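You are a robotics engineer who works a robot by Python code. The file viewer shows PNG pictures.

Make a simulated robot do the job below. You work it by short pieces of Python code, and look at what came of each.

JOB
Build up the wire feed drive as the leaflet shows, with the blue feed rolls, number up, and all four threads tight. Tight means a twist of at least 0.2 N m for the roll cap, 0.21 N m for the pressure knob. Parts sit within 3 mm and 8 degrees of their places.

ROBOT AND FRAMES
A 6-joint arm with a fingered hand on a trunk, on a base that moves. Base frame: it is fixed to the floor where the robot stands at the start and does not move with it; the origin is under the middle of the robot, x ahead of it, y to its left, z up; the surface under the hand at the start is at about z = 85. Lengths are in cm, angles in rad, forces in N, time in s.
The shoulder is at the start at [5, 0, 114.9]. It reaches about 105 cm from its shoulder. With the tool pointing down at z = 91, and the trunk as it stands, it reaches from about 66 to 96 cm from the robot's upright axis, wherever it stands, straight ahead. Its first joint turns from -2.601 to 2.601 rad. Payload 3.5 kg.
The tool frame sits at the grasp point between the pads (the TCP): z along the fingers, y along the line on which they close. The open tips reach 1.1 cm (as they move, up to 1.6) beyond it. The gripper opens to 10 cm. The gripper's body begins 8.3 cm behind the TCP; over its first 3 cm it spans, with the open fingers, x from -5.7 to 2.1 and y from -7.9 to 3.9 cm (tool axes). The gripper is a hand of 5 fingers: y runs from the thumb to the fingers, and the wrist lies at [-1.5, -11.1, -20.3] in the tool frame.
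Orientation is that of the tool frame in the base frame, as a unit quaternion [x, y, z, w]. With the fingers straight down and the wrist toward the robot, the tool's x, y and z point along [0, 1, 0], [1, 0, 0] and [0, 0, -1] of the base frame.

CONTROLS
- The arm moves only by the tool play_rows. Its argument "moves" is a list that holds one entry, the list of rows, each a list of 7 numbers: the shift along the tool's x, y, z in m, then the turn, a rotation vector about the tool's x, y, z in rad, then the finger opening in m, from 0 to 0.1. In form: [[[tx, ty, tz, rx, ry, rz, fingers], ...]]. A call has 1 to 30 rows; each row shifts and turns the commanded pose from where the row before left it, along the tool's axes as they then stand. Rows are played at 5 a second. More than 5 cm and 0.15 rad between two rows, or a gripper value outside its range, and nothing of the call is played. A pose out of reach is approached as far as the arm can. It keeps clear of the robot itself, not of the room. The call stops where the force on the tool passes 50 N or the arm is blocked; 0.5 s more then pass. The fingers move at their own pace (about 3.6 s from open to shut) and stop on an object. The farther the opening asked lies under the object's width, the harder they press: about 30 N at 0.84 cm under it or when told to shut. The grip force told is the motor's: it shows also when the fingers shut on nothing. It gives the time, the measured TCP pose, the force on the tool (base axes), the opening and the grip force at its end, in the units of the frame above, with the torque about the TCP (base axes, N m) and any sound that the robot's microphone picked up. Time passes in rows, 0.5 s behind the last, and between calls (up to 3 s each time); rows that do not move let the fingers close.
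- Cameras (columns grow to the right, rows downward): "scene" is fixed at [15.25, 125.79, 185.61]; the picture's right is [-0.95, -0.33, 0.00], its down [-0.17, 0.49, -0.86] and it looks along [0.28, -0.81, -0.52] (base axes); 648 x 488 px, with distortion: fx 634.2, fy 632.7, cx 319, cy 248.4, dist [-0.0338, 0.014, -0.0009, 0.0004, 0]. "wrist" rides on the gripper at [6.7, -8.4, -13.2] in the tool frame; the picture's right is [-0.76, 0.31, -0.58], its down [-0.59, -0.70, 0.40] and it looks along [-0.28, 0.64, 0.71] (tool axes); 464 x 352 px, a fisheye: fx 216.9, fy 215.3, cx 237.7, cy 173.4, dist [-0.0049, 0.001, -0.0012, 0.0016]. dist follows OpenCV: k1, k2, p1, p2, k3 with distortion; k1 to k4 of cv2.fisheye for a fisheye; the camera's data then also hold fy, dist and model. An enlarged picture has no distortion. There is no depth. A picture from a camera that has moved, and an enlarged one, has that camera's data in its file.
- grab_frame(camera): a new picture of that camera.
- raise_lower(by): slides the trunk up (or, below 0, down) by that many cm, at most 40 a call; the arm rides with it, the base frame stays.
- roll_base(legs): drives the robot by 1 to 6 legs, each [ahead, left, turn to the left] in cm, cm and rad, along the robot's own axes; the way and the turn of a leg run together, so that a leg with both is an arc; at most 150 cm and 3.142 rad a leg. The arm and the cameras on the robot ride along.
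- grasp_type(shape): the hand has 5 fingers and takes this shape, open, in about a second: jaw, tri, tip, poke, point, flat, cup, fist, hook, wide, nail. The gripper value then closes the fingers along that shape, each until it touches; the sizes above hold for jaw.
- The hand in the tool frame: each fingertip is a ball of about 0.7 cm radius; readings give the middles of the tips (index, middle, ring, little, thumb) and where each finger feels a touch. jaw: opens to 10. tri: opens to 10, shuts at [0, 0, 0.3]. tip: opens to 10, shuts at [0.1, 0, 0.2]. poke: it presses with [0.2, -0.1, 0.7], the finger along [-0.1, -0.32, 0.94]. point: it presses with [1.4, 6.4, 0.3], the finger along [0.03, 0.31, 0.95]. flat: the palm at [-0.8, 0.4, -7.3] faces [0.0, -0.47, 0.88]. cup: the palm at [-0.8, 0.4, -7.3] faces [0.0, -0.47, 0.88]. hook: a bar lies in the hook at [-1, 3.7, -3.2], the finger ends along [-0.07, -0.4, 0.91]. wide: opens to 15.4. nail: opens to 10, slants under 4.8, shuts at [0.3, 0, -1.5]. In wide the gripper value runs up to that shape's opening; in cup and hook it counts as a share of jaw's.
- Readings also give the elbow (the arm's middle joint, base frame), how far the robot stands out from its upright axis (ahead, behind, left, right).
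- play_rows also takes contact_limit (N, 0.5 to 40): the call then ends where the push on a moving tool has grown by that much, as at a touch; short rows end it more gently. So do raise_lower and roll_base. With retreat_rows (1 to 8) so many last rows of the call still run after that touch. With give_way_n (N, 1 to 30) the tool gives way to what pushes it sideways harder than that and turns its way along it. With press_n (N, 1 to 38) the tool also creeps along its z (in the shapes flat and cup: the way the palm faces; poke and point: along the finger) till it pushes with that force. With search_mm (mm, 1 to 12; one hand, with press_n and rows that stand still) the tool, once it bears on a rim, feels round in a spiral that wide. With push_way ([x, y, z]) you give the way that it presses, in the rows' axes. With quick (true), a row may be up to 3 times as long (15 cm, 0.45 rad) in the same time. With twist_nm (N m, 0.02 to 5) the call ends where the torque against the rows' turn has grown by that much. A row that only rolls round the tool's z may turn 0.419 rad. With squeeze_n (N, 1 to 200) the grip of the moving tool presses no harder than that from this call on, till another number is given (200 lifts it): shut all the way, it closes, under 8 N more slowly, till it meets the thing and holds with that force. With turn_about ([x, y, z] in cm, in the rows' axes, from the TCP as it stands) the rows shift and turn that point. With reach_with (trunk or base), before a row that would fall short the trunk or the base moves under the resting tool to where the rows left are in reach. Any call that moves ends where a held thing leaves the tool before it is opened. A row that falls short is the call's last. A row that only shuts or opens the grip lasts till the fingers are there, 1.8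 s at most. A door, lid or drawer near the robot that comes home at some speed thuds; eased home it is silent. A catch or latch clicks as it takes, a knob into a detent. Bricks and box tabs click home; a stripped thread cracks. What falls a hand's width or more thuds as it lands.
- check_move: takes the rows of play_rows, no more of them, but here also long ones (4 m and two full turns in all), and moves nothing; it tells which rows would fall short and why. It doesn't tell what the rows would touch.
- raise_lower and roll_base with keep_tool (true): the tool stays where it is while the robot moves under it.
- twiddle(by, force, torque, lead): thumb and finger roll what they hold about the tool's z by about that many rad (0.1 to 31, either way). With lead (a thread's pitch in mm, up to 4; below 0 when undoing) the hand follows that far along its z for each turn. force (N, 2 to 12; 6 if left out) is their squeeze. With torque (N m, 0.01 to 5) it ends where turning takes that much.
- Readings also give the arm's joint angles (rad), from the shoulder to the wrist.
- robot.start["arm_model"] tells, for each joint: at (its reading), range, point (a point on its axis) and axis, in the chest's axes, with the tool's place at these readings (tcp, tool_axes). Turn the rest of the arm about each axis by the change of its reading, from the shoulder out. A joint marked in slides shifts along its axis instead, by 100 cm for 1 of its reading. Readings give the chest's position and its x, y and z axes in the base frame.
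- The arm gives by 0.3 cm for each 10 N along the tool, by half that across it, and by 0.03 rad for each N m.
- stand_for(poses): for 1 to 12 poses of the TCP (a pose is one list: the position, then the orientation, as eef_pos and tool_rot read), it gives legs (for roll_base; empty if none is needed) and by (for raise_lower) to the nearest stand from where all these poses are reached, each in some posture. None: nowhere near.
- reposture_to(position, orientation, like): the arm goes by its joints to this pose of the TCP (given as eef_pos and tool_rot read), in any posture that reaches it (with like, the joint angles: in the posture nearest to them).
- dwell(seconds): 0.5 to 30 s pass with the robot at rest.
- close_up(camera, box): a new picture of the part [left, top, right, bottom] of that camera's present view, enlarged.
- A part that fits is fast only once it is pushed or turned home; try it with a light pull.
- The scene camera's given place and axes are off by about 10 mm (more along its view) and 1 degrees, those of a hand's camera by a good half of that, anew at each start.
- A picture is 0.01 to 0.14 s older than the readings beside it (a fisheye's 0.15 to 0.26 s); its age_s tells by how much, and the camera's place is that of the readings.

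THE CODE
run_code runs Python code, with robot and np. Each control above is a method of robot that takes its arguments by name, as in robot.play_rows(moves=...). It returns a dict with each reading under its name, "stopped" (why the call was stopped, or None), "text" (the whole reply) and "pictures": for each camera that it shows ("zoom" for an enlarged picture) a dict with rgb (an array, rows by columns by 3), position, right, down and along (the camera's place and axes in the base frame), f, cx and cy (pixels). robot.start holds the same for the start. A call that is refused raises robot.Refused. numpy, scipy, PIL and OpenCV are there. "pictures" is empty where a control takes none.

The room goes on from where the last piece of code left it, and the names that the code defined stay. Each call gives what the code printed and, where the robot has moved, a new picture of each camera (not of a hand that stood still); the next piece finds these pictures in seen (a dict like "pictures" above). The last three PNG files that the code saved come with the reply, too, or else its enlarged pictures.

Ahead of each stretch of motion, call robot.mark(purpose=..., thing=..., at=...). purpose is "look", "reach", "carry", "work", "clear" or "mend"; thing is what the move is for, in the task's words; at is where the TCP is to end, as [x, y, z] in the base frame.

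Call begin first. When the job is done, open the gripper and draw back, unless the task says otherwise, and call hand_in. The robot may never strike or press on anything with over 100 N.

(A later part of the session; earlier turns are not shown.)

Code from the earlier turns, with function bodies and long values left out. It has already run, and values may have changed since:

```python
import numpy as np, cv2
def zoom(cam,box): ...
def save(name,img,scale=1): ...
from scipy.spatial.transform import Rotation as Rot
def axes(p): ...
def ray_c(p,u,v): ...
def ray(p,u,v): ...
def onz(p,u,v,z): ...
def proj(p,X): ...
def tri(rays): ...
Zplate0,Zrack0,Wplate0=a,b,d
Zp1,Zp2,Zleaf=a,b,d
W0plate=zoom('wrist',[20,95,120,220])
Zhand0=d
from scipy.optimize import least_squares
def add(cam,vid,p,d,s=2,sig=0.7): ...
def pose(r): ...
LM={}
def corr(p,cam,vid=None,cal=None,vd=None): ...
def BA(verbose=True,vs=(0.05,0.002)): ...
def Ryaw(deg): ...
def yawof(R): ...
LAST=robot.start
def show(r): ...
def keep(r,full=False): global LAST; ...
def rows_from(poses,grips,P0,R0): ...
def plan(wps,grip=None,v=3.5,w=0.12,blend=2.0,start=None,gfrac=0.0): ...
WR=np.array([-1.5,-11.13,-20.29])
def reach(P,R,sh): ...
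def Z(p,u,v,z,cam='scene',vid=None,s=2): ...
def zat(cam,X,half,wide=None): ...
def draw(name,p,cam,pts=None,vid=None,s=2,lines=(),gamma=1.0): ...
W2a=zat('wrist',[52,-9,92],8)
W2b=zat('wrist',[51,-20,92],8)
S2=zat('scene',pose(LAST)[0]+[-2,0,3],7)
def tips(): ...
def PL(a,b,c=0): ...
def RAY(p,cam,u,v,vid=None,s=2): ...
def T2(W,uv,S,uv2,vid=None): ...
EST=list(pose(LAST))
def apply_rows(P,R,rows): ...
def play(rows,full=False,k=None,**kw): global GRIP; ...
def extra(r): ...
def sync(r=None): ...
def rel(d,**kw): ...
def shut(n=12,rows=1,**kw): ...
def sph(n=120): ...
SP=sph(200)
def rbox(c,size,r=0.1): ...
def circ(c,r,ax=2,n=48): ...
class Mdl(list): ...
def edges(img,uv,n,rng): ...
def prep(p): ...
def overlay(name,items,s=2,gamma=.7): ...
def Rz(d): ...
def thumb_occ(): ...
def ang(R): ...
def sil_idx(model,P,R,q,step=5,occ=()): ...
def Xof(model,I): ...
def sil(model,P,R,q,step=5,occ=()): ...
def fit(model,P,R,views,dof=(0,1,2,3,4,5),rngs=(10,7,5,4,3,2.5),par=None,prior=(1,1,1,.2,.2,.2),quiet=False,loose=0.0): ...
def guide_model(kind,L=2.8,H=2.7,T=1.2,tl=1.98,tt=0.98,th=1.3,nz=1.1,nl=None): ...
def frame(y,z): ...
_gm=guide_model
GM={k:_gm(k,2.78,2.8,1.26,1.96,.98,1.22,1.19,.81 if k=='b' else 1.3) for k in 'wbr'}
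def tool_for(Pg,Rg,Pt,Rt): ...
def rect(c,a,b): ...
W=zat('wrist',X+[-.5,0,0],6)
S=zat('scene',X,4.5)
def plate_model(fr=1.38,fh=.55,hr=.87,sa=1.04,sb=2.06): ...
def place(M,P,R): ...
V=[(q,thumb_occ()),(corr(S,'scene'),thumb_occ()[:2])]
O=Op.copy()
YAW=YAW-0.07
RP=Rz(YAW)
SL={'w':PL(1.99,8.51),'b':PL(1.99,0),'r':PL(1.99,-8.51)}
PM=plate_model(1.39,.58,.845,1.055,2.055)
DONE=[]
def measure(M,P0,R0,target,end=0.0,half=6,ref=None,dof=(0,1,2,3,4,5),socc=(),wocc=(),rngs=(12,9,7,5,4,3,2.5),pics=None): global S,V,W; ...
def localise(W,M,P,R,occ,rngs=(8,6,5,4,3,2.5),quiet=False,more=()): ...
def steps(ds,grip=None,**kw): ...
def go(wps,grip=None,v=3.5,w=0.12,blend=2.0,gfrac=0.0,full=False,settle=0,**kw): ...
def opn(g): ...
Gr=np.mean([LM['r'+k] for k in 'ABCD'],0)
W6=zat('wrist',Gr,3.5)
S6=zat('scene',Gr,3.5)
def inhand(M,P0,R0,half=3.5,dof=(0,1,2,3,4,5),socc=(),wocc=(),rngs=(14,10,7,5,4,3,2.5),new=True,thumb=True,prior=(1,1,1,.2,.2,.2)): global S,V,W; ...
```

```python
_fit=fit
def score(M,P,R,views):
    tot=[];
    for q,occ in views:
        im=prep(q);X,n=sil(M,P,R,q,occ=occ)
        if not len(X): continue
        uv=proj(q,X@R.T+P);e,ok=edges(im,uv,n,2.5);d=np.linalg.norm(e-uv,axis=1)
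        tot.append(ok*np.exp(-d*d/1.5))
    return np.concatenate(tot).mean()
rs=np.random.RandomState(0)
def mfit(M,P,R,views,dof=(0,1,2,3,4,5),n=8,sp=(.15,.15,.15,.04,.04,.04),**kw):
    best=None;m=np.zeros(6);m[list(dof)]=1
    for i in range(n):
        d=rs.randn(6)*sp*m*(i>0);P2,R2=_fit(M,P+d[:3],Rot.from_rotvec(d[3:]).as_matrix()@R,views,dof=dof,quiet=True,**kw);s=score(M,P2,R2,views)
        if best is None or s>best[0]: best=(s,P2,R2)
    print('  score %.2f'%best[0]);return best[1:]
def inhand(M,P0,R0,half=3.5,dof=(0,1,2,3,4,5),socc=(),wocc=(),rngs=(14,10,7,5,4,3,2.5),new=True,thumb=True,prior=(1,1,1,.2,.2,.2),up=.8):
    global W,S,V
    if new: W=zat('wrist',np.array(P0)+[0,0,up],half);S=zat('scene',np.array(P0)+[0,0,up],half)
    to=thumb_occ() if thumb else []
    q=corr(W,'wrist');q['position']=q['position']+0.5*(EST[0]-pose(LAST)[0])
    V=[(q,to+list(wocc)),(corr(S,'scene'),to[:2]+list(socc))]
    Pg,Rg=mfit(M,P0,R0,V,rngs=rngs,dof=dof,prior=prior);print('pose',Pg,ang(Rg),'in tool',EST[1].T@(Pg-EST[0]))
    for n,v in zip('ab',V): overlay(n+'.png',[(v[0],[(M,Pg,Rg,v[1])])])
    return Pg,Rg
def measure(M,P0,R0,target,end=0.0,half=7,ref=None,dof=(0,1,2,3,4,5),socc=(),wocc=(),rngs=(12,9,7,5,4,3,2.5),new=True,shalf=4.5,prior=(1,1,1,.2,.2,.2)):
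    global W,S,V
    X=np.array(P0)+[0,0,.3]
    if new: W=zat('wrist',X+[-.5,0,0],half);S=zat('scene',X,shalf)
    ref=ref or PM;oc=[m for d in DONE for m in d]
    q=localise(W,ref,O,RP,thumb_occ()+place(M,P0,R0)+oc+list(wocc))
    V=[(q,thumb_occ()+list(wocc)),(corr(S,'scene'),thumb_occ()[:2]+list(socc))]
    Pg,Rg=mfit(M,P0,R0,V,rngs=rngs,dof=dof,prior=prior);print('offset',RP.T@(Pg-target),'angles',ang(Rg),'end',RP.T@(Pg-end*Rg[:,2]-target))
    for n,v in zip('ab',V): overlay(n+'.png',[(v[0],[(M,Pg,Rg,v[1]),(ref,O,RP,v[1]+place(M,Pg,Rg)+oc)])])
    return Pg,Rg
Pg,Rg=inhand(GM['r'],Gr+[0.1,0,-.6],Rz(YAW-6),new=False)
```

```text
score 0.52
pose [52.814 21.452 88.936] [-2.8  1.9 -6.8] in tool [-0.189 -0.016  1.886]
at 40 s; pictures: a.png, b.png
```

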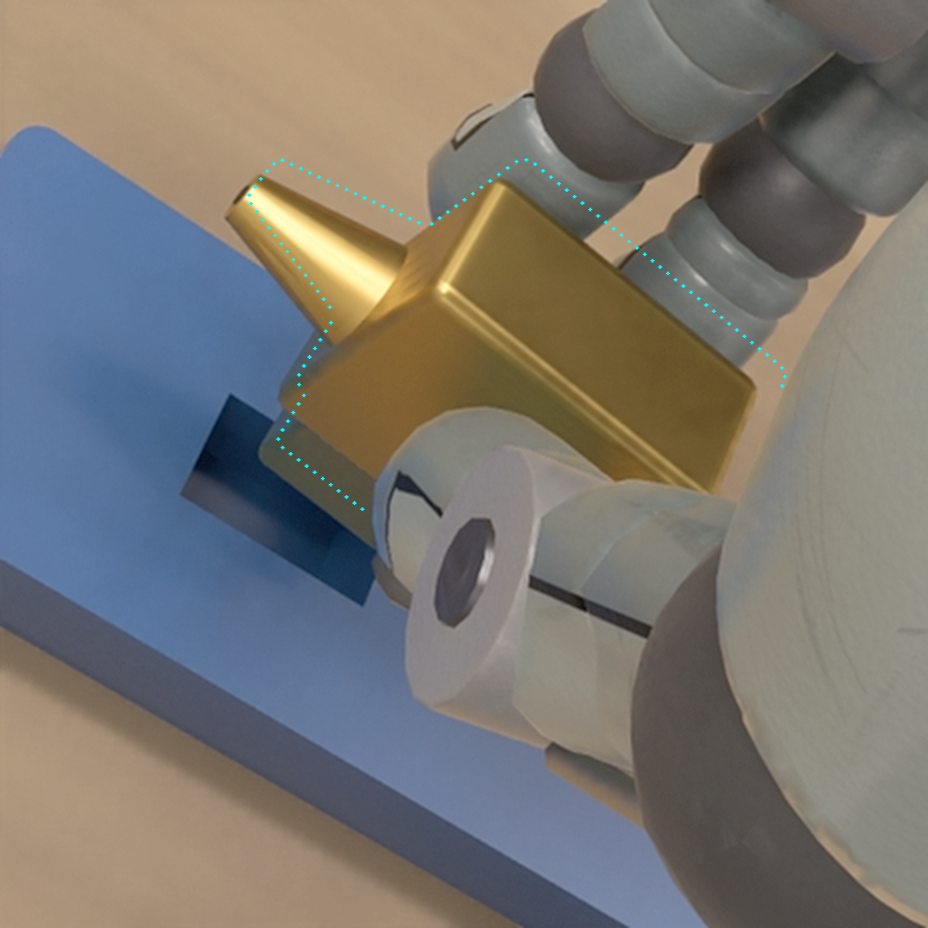

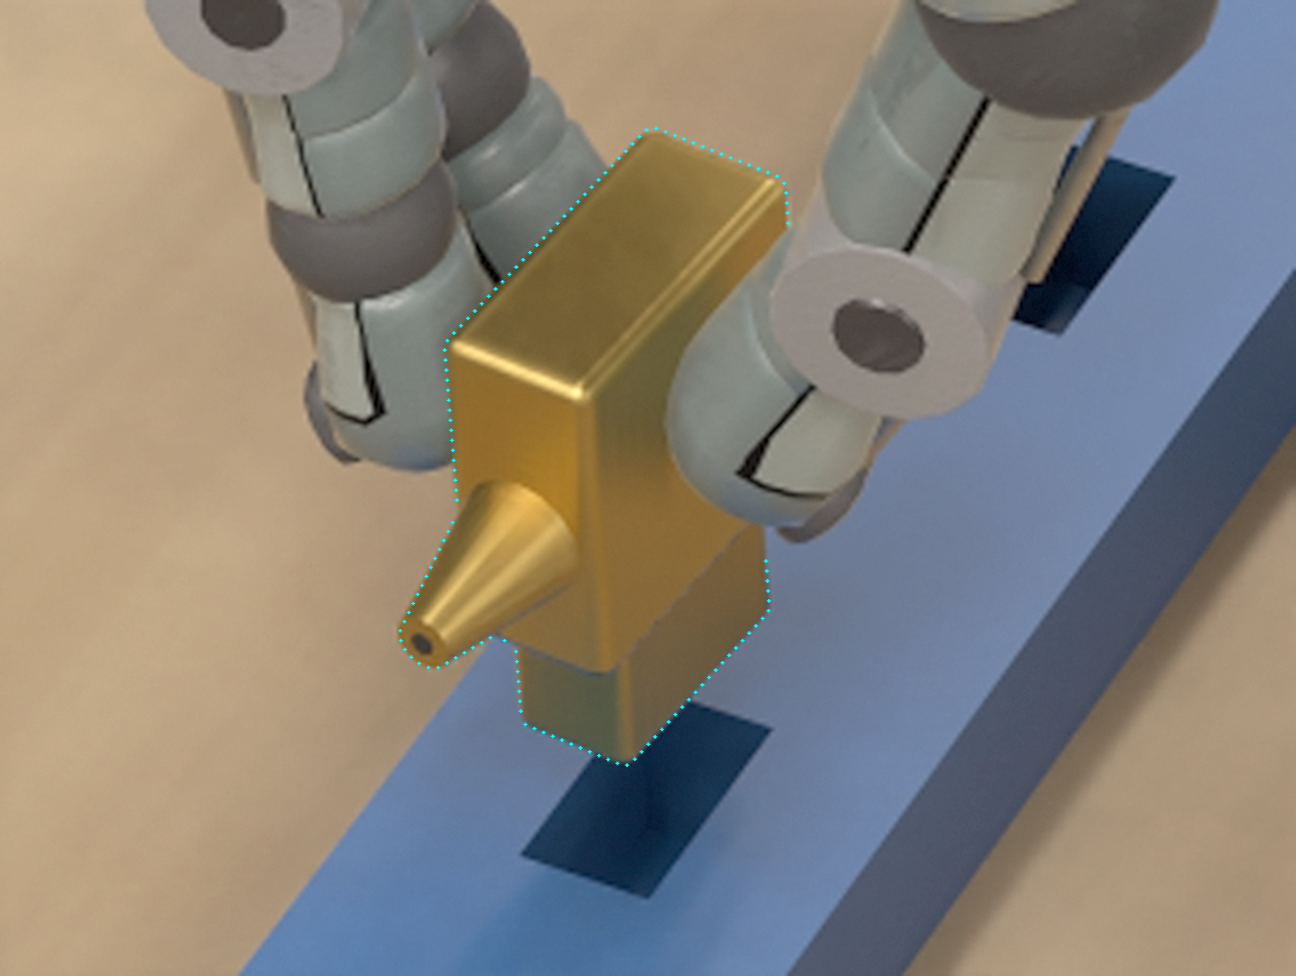

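```python
Pg=np.array([52.75,21.55,88.93]);Rg=Rz(YAW-5.8)@Rot.from_euler('x',-2,degrees=True).as_matrix()
Pt,Rt=tool_for(Pg,Rg,SL['r']+[0,0,1.75],RP)
go([(EST[0]+[-.3,-4,8],None),(Pt+[0.4,4,3.9],Rt),(Pt+[0,0,2.8],None),(Pt,None)],v=3,blend=1.5,full=True,settle=2)
Pg,Rg=measure(GM['r'],SL['r']+[0,0,1.75],RP,SL['r'],1.22,half=7,socc=DONE[0])
```

```text
t 45.3 P [ 49.05 -23.71  95.18] yaw -1.1 z [ 0.006  0.04  -0.999] F [0.6, 0.4, -1.5] T [0.0, -0.01, 0.01] w 0.96 gf 6.8 stop None
   meas-cmd [-0.135  0.091 -0.008]
   ['mean force: [-0.11, 0.18, -1.21]', 'fingertips: [[0.79, 1.1, 0.35], [-0.89, 1.01, 0.3], [-2.32, -1.83, -5.53], [-3.19, -1.78, -6.19], [-0.09, -1.33, 0.3]]', 'touch: [[0.74, 0.71, 0.38], [-0.78, 0.48, 0.39], -, -, [-0.11, -0.68, 0.29]]', 'joint angles: [0.496, 1.58, 0.0, 0.063, 0.365, -1.028, -0.564]', "joints allow a turn about the tool's z of: [2.443, -1.745]"]
fit n 59 inl 0.78 med 0.42 bias 0.2 shift [0. 0. 0.] par []
  view shift [-0.135 -0.015  0.379] [ 0.    -0.     0.033]
  score 0.68
offset [-0.014 -0.3    1.461] angles [-1.8  2.3  1.6] end [-0.061 -0.339  0.242]
at 45 s; pictures: scene, wrist, a.png, b.png
```

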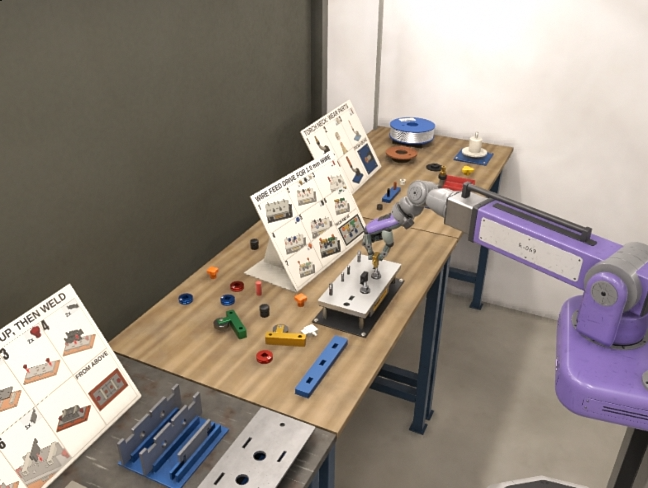

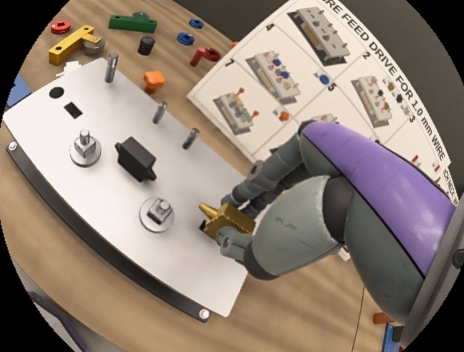

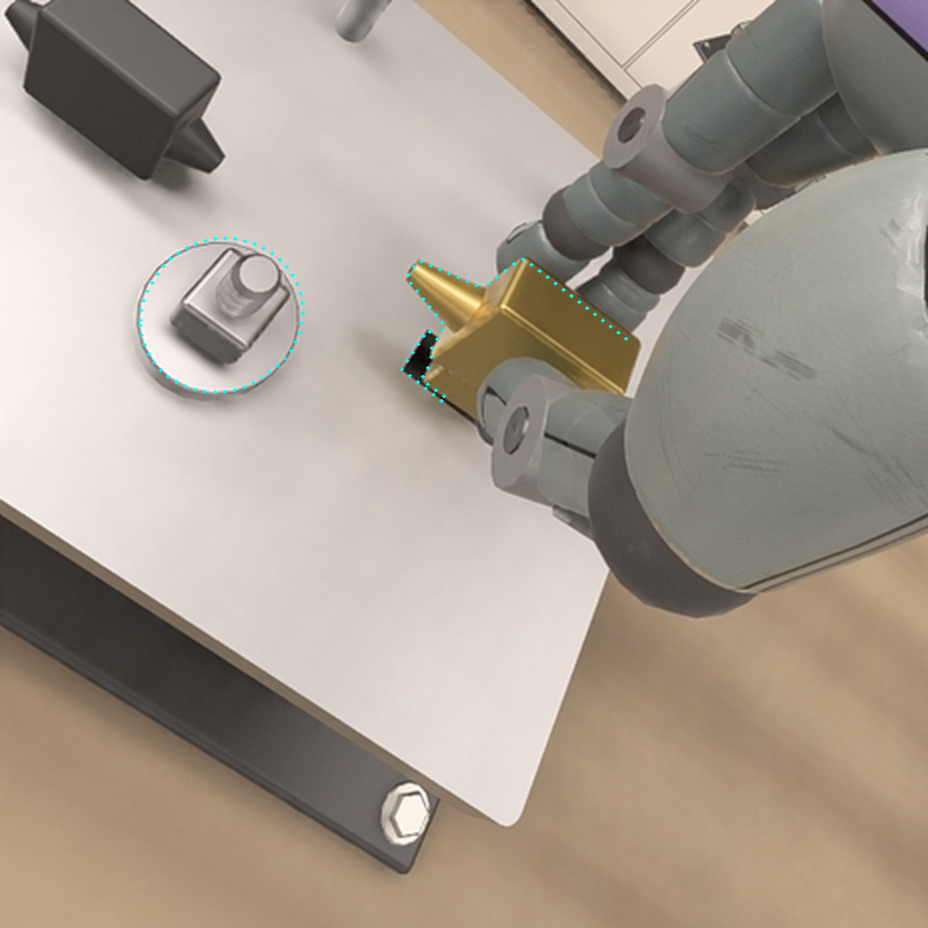

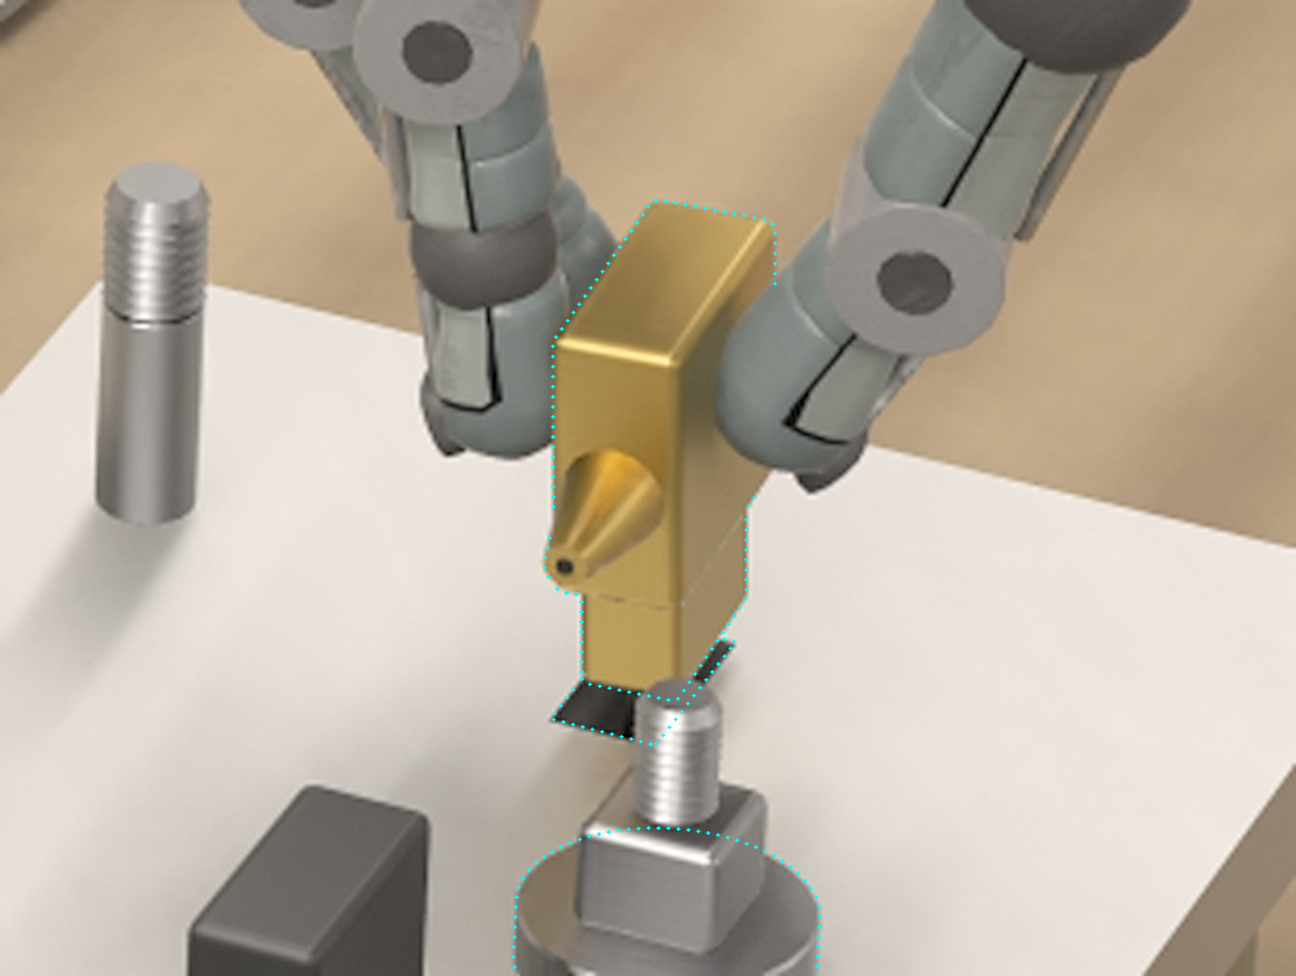

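```python
def _fit(model,P,R,views,dof=(0,1,2,3,4,5),rngs=(10,7,5,4,3,2.5),par=None,prior=(1,1,1,.2,.2,.2),quiet=False,loose=0.0):
    P=np.array(P,float);ims=[prep(v[0]) for v in views];dof=list(dof);P00,R00=P.copy(),R.copy()
    f=model if par is not None else (lambda:model);par=np.array([] if par is None else par,float);par0=par.copy();sh=np.zeros(3);nd=len(dof)
    for rng in rngs:
        M=f(*par);D=[];c=max(.6,rng/5)
        for k,((q,occ),im) in enumerate(zip(views,ims)):
            o=sh if k==0 else 0
            I=sil_idx(M,P+o,R,q,occ=occ)
            if len(I): e,ok=edges(im,proj(q,Xof(M,I)@R.T+P+o),I[:,3:],rng);D.append((k,q,I[ok],e[ok]))
        def up(x):
            d=np.zeros(6);d[dof]=x[:nd];return P+d[:3],Rot.from_rotvec(d[3:]).as_matrix()@R,sh+x[nd:nd+3]*loose,par+x[nd+3:]
        def res(x,raw=False):
            P2,R2,s2,p2=up(x);M2=f(*p2)
            r=np.concatenate([np.zeros(1)]+[((proj(q,Xof(M2,I)@R2.T+P2+(s2 if k==0 else 0))-e)*I[:,3:]).sum(1) for k,q,I,e in D if len(I)])
            if raw: return r
            r=np.sign(r)*c*np.sqrt(np.log1p((r/c)**2))
            return np.concatenate([r,np.concatenate([P2-P00,Rot.from_matrix(R2@R00.T).as_rotvec()])/np.array(prior),s2/loose if loose else x[nd:nd+3],(p2-par0)/.3])
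        s=least_squares(res,np.zeros(nd+3+len(par)),max_nfev=25);r=res(s.x,True);P,R,sh,par=up(s.x)
    global PAR;PAR=par
    if not quiet: print('fit n',len(r),'inl',(abs(r)<1).mean().round(2),'med',np.median(abs(r)).round(2),'bias',np.median(r).round(2),'shift',sh,'par',par)
    return P,R
fit=_fit
for uv in((216,568),(705,707),(1070,196)): print(RP.T@(Z(Zplate0,*uv,O[2])-O))
def cyl(x,y,r,z0,z1,ch=0.0,n=32):
    L=[circ([x,y,z0],r,n=n),circ([x,y,z1-ch],r,n=n)]
    if ch: L.append(circ([x,y,z1],r-ch,n=n))
    return np.vstack(L)
def plate2(x0=-4,x1=9.5,y0=-13,y1=13.5,pr=.39,ph=2.62,sr=.49,shh=3.42,px=7.49,py=2.01,sy=9.49):
    M=plate_model(1.39,.58,.845,1.055,2.055)
    M.append(np.vstack([circ([x,y,0],.3,n=16) for x in(x0+.3,x1-.3) for y in(y0+.3,y1-.3)]))
    M+= [cyl(px,y,pr,0,ph,.12) for y in(py,-py)]+[cyl(px,y,sr,0,shh,.1) for y in(sy,-sy)]
    M.flat=(0,1,2,3,6);return M
VP=[(corr(W2a,'wrist','w2'),[]),(corr(W2b,'wrist','w2'),[[(570,410),(928,380),(928,900),(570,760)],[(690,0),(928,0),(928,230),(690,230)]]),(corr(Zplate0,'scene'),[]),(corr(W0plate,'wrist','w0'),[])]
a,b,c=[RP.T@(Z(Zplate0,*uv,O[2])-O) for uv in((213,568),(705,709),(1072,196))]
fit(plate2,O,RP,VP,par=[b[0],a[0],c[1],b[1],.39,2.62,.49,3.42,7.49,2.01,9.49],dof=(5,),rngs=(6,4,3,2.5,2));PP=PAR.copy();PM=plate2(*PP)
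def refm(*extra,drop=()):
    M=Mdl([m if i not in drop else m+[0,0,-500] for i,m in enumerate(PM)]+[(m-O)@RP for e in extra for m in e]);M.flat=PM.flat;return M
Bk=place([GM['b'][0]]+GM['b'][2:],SL['b'],RP);DONE=[]
def hand_occ():
    P,R=pose(LAST);f=lambda L:np.vstack([np.array(c)+r*SP for c,r in L])@R.T+P
    i,m=np.array(LAST['fingertips'][:2])
    return [f([(i,.8),(m,.8),([1,3.5,-4],1.2),([-1,3.5,-4],1.2),([1,3,-7.5],1.2)]),f([([0,-3,-4],1.5),([0,-3,-8],2),([0,3,-8],2),([-4,3,-7],2),([-4,-3,-5],2)])]
def measure(M,P0,R0,target,end=0.0,half=7,ref=None,dof=(0,1,2,3,4,5),socc=(),wocc=(),rngs=(12,9,7,5,4,3,2.5),new=True,shalf=4.5,prior=(1,1,1,.2,.2,.2),n=5):
    global W,S,V
    X=np.array(P0)+[0,0,.3]
    if new: W=zat('wrist',X+[-.5,0,0],half);S=zat('scene',X,shalf)
    ref=ref or PM;oc=[m for d in DONE for m in d]+hand_occ()
    q=localise(W,ref,O,RP,thumb_occ()+place(M,P0,R0)+oc+list(wocc),rngs=(6,5,4,3,2.5,2))
    V=[(q,thumb_occ()+list(wocc)),(corr(S,'scene'),thumb_occ()[:2]+list(socc))]
    Pg,Rg=mfit(M,P0,R0,V,rngs=rngs,dof=dof,prior=prior,n=n);print('offset',RP.T@(Pg-target),'angles',ang(Rg),'end',RP.T@(Pg-end*Rg[:,2]-target))
    for n,v in zip('ab',V): overlay(n+'.png',[(v[0],[(M,Pg,Rg,v[1]),(ref,O,RP,v[1]+place(M,Pg,Rg)+oc)])])
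    return Pg,Rg
GM={k:_gm(k,2.78,2.79,1.23,1.96,.97,1.22,1.19,{'b':.81,'w':1.3,'r':1.35}[k]) for k in 'wbr'}
Pg,Rg=measure(GM['r'],SL['r']+[0,0,1.75],RP,SL['r'],1.22,ref=refm(Bk),new=False)
```

```text
[ 9.393 13.442  0.   ]
[-4.054 13.476  0.   ]
[ -3.996 -13.467   0.   ]
fit n 1549 inl 0.95 med 0.25 bias 0.0 shift [0. 0. 0.] par [ -4.026   9.491 -13.516  13.514   0.39    2.66    0.481   3.484   7.497   2.006   9.502]
fit n 240 inl 0.94 med 0.25 bias -0.01 shift [0. 0. 0.] par []
  view shift [ 0.01  -0.13  -0.004] [0.003 0.    0.   ]
  score 0.70
offset [-0.01  -0.326  1.449] angles [-1.8  2.3  1.5] end [-0.058 -0.364  0.23 ]
at 45 s; pictures: a.png, b.png
```

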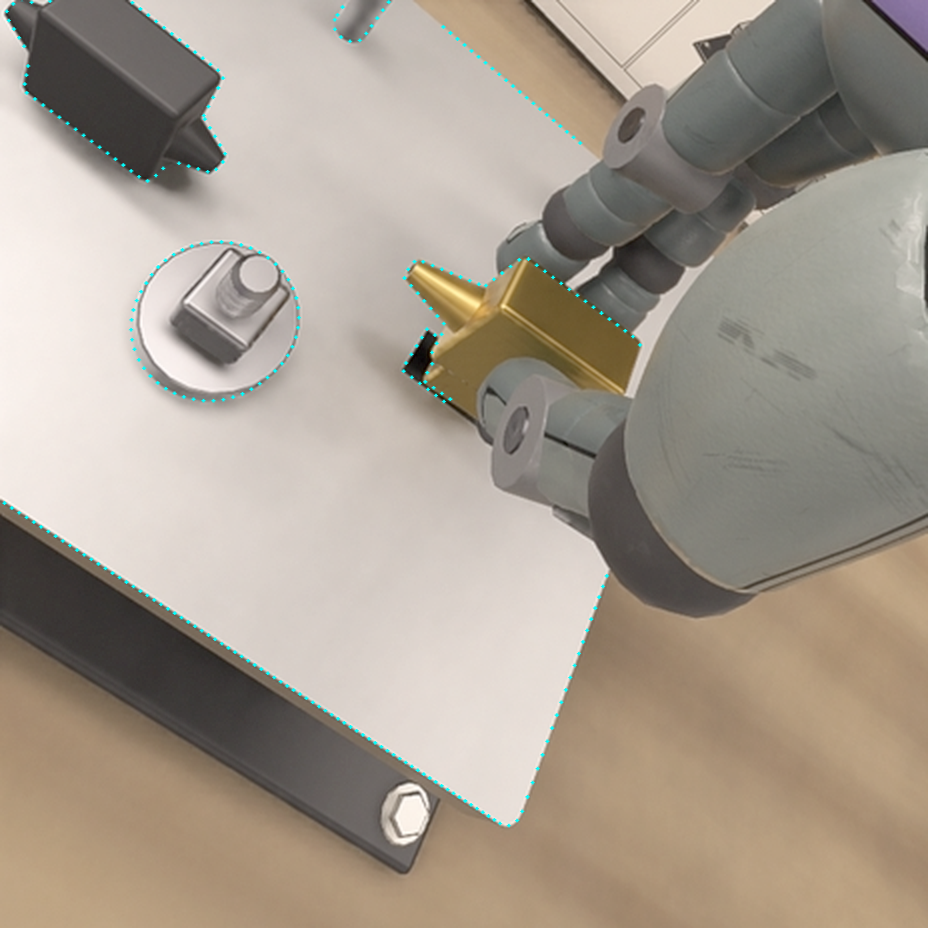

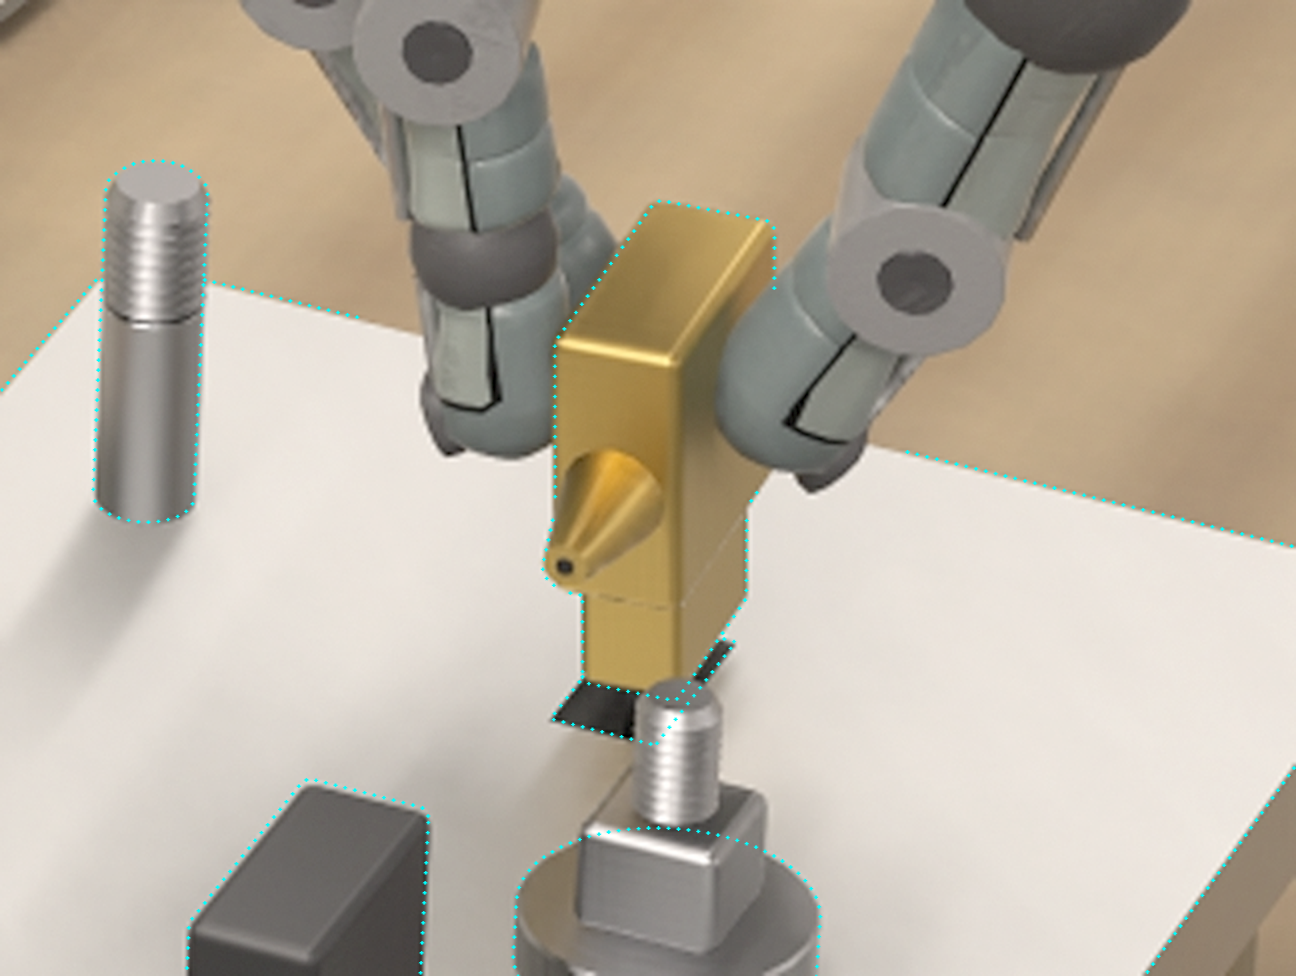

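```python
go([tool_for(Pg,Rg,SL['r']+[0,0,1.40],RP)],v=.3,w=.04,k=0,settle=2)
Pg,Rg=measure(GM['r'],SL['r']+[0,0,1.40],RP,SL['r'],1.22,ref=refm(Bk))
def insert(c,depth,lim=5,extra_=0.3):
    c=np.array([c[0],c[1],0]);n=int(np.ceil((depth+extra_-.32)/.2))
    return steps([c*.9-[0,0,.05],[0,0,-.12],[0,0,-.15]]+[[0,0,-(depth+extra_-.32)/n]]*n,contact_limit=lim,full=True)
c=SL['r']-(Pg-1.22*Rg[:,2])
if np.hypot(*c[:2])<.13 and abs(ang(Rg)).max()<2:
    z0=EST[0][2];insert(c,Pg[2]-O[2]);print('went',z0-LAST['eef_pos'][2],'of',Pg[2]-O[2])
    Pg,Rg=measure([GM['r'][0],GM['r'][2]],SL['r'],RP,SL['r'],1.22,ref=refm(Bk))
```

```text
t 46.6 P [ 49.2  -23.46  95.02] yaw -2.9 z [ 0.048  0.065 -0.997] F [-0.1, 0.4, -1.1] T [-0.02, 0.01, -0.01] w 0.95 gf 5.9 stop None
   meas-cmd [ 0.092  0.049 -0.128]
fit n 239 inl 0.95 med 0.25 bias 0.0 shift [0. 0. 0.] par []
  view shift [ 0.188 -0.048  0.036] [ 0.003 -0.    -0.001]
  score 0.68
offset [-0.021  0.124  1.4  ] angles [-0.2 -0.3 -1.5] end [-0.015  0.121  0.18 ]
t 48.8 P [ 49.2  -23.54  93.55] yaw -2.8 z [ 0.051  0.062 -0.997] F [-0.4, -1.5, 1.9] T [-0.01, 0.03, 0.02] w 1.01 gf 6.1 stop None
   meas-cmd [0.092 0.079 0.102]
   ['fingertips: [[0.79, 1.1, 0.35], [-0.98, 1.06, 0.32], [-2.32, -1.83, -5.53], [-3.19, -1.78, -6.19], [-0.02, -1.31, 0.31]]', 'touch: [[0.74, 0.62, 0.27], [-0.85, 0.43, 0.33], -, -, [-0.14, -0.75, 0.27]]', 'joint angles: [0.504, 1.538, 0.0, 0.056, 0.415, -0.958, -0.572]', "joints allow a turn about the tool's z of: [2.618, -1.92]"]
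went 1.5982506015508307 of 1.400393515224252
fit n 225 inl 0.96 med 0.27 bias 0.0 shift [0. 0. 0.] par []
  view shift [-0.029 -0.032  0.16 ] [ 0.003 -0.     0.   ]
  score 0.63
offset [ 0.064  0.007 -0.063] angles [ 0.4 -1.6  0. ] end [ 0.099  0.016 -1.282]
at 49 s; pictures: scene, wrist, a.png, b.png
```

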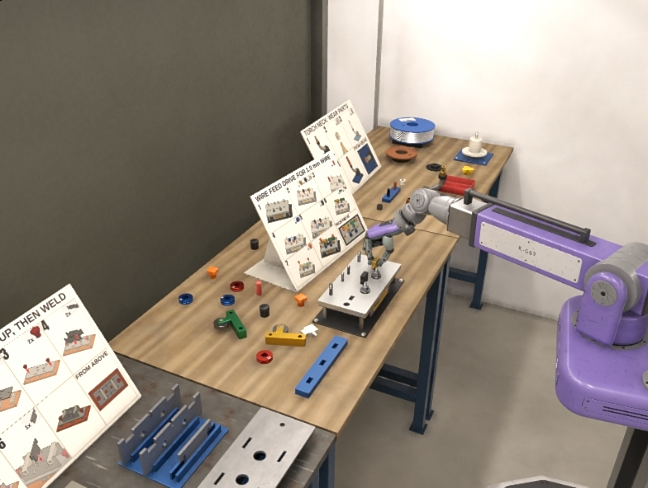

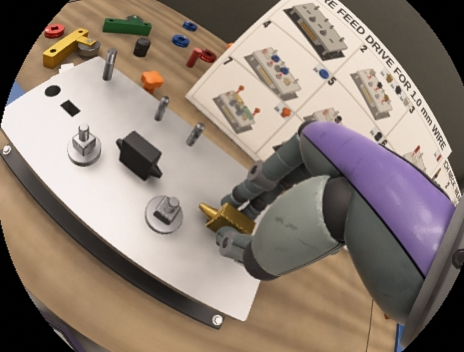

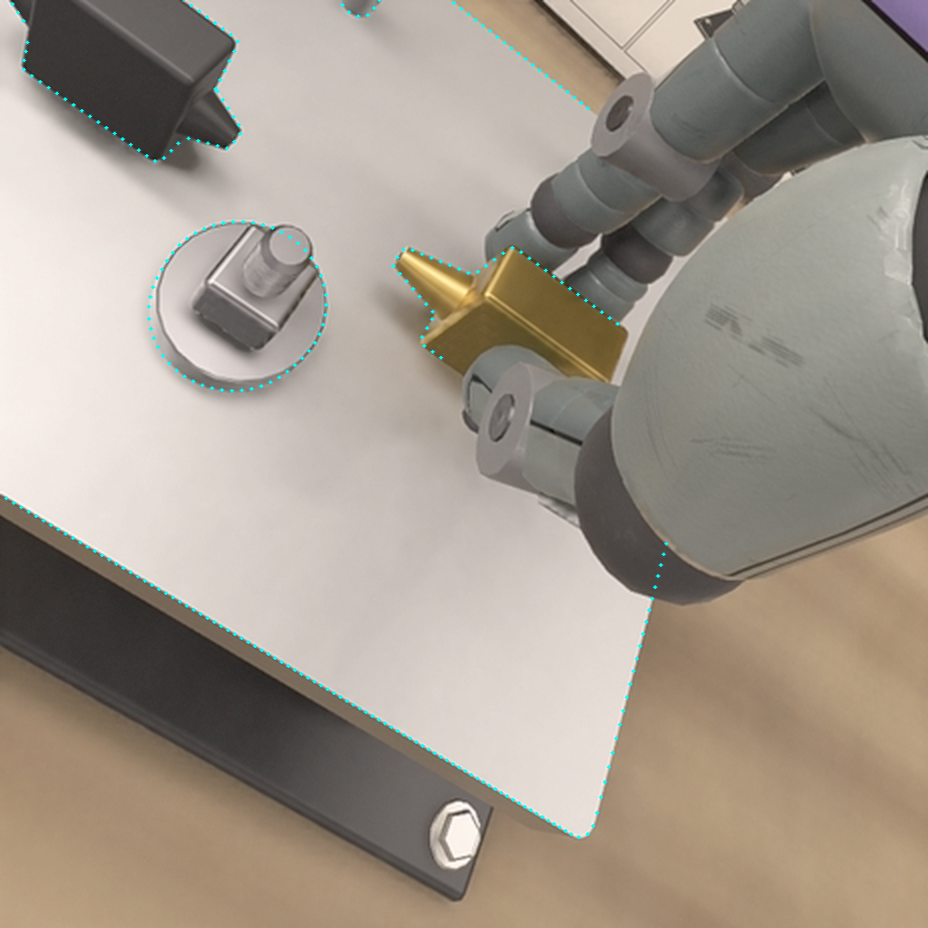

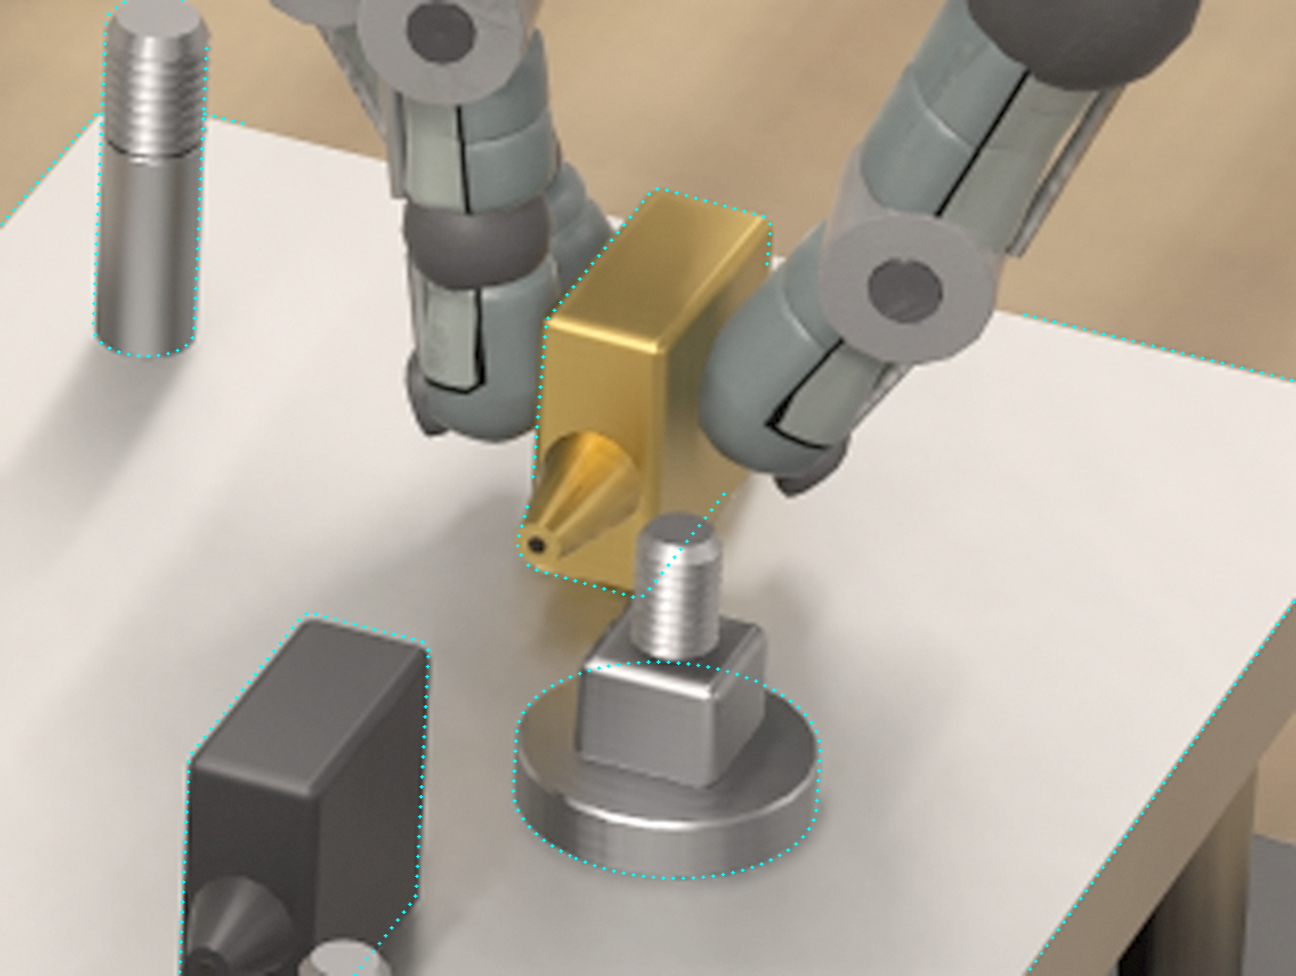

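```python
Br=place([GM['r'][0],GM['r'][2]],SL['r'],RP)
P2,R2=np.array([48.01,-16.94,107.22]),Ryaw(-7)
def ontool(p,u,v,x,P,R):
    o,d=RAY(p,'scene',u,v);o=R.T@(o-P);d=R.T@d;return o+d*(x-o[0])/d[0]
for n,(u,v,x) in dict(iDIP=(314,583,.9),iPIP=(268,450,1.7),iMCP=(312,165,1.2),tIP=(724,630,.8),tMCP=(800,420,0),tCMC=(705,165,.3),rPIP=(408,335,-2.2),mPIP=(220,380,-.2),cam1=(1005,130,7.5),cam2=(925,40,7.5)).items(): print(n,ontool(S2,u,v,x,P2,R2))
P0_,R0_=pose(robot.start)
for n,(u,v,x) in dict(fl1=(540,430,-1.5),fl2=(650,525,-1.5),camc=(685,480,7)).items(): print(n,ontool(Zhand0,u,v,x,P0_,R0_))
print('leaf',LM['lTL'],LM['lBL'],LM['lBR'],Z(Zleaf,247,809,85.2),Z(Zleaf,366,742,85.3),Z(Zleaf,490,785,85.3),'cap1',Z(Zleaf,309,615,87.7))
print('table back',Z(Zp1,0,523,85),Z(Zp1,645,0,85))
Sa=zoom('scene',[380,160,648,440]);draw('a.png',Sa,'scene',dict(w=pose(LAST)[0]+pose(LAST)[1]@WR,sh=np.array(LAST['chest position'])+[5,0,0],el=LAST['elbow']))
Sb=zoom('scene',[235,215,300,295]);draw('b.png',Sb,'scene')
```

```text
iDIP [ 0.9    2.587 -0.997]
iPIP [ 1.7    3.081 -3.425]
iMCP [ 1.2    2.801 -7.81 ]
tIP [ 0.8   -3.66  -1.671]
tMCP [ 0.    -4.307 -4.82 ]
tCMC [ 0.3   -2.748 -8.623]
rPIP [-2.2    2.496 -3.642]
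mPIP [-0.2    4.619 -3.335]
cam1 [  7.5    -9.324 -13.693]
cam2 [  7.5    -8.14  -14.744]
fl1 [ -1.5    -3.08  -13.922]
fl2 [ -1.5    -7.469 -10.798]
camc [  7.     -9.605 -15.185]
leaf [ 83.413 -16.873 111.562] [ 68.916 -13.355  85.596] [ 58.798 -54.049  85.475] [ 87.522 -17.967  85.2  ] [ 84.464 -25.572  85.3  ] [ 77.066 -23.832  85.3  ] cap1 [ 90.64  -32.696  87.7  ]
table back [102.985  -1.532  85.   ] [ 99.913 -26.638  85.   ]
at 49 s; pictures: a.png, b.png
```

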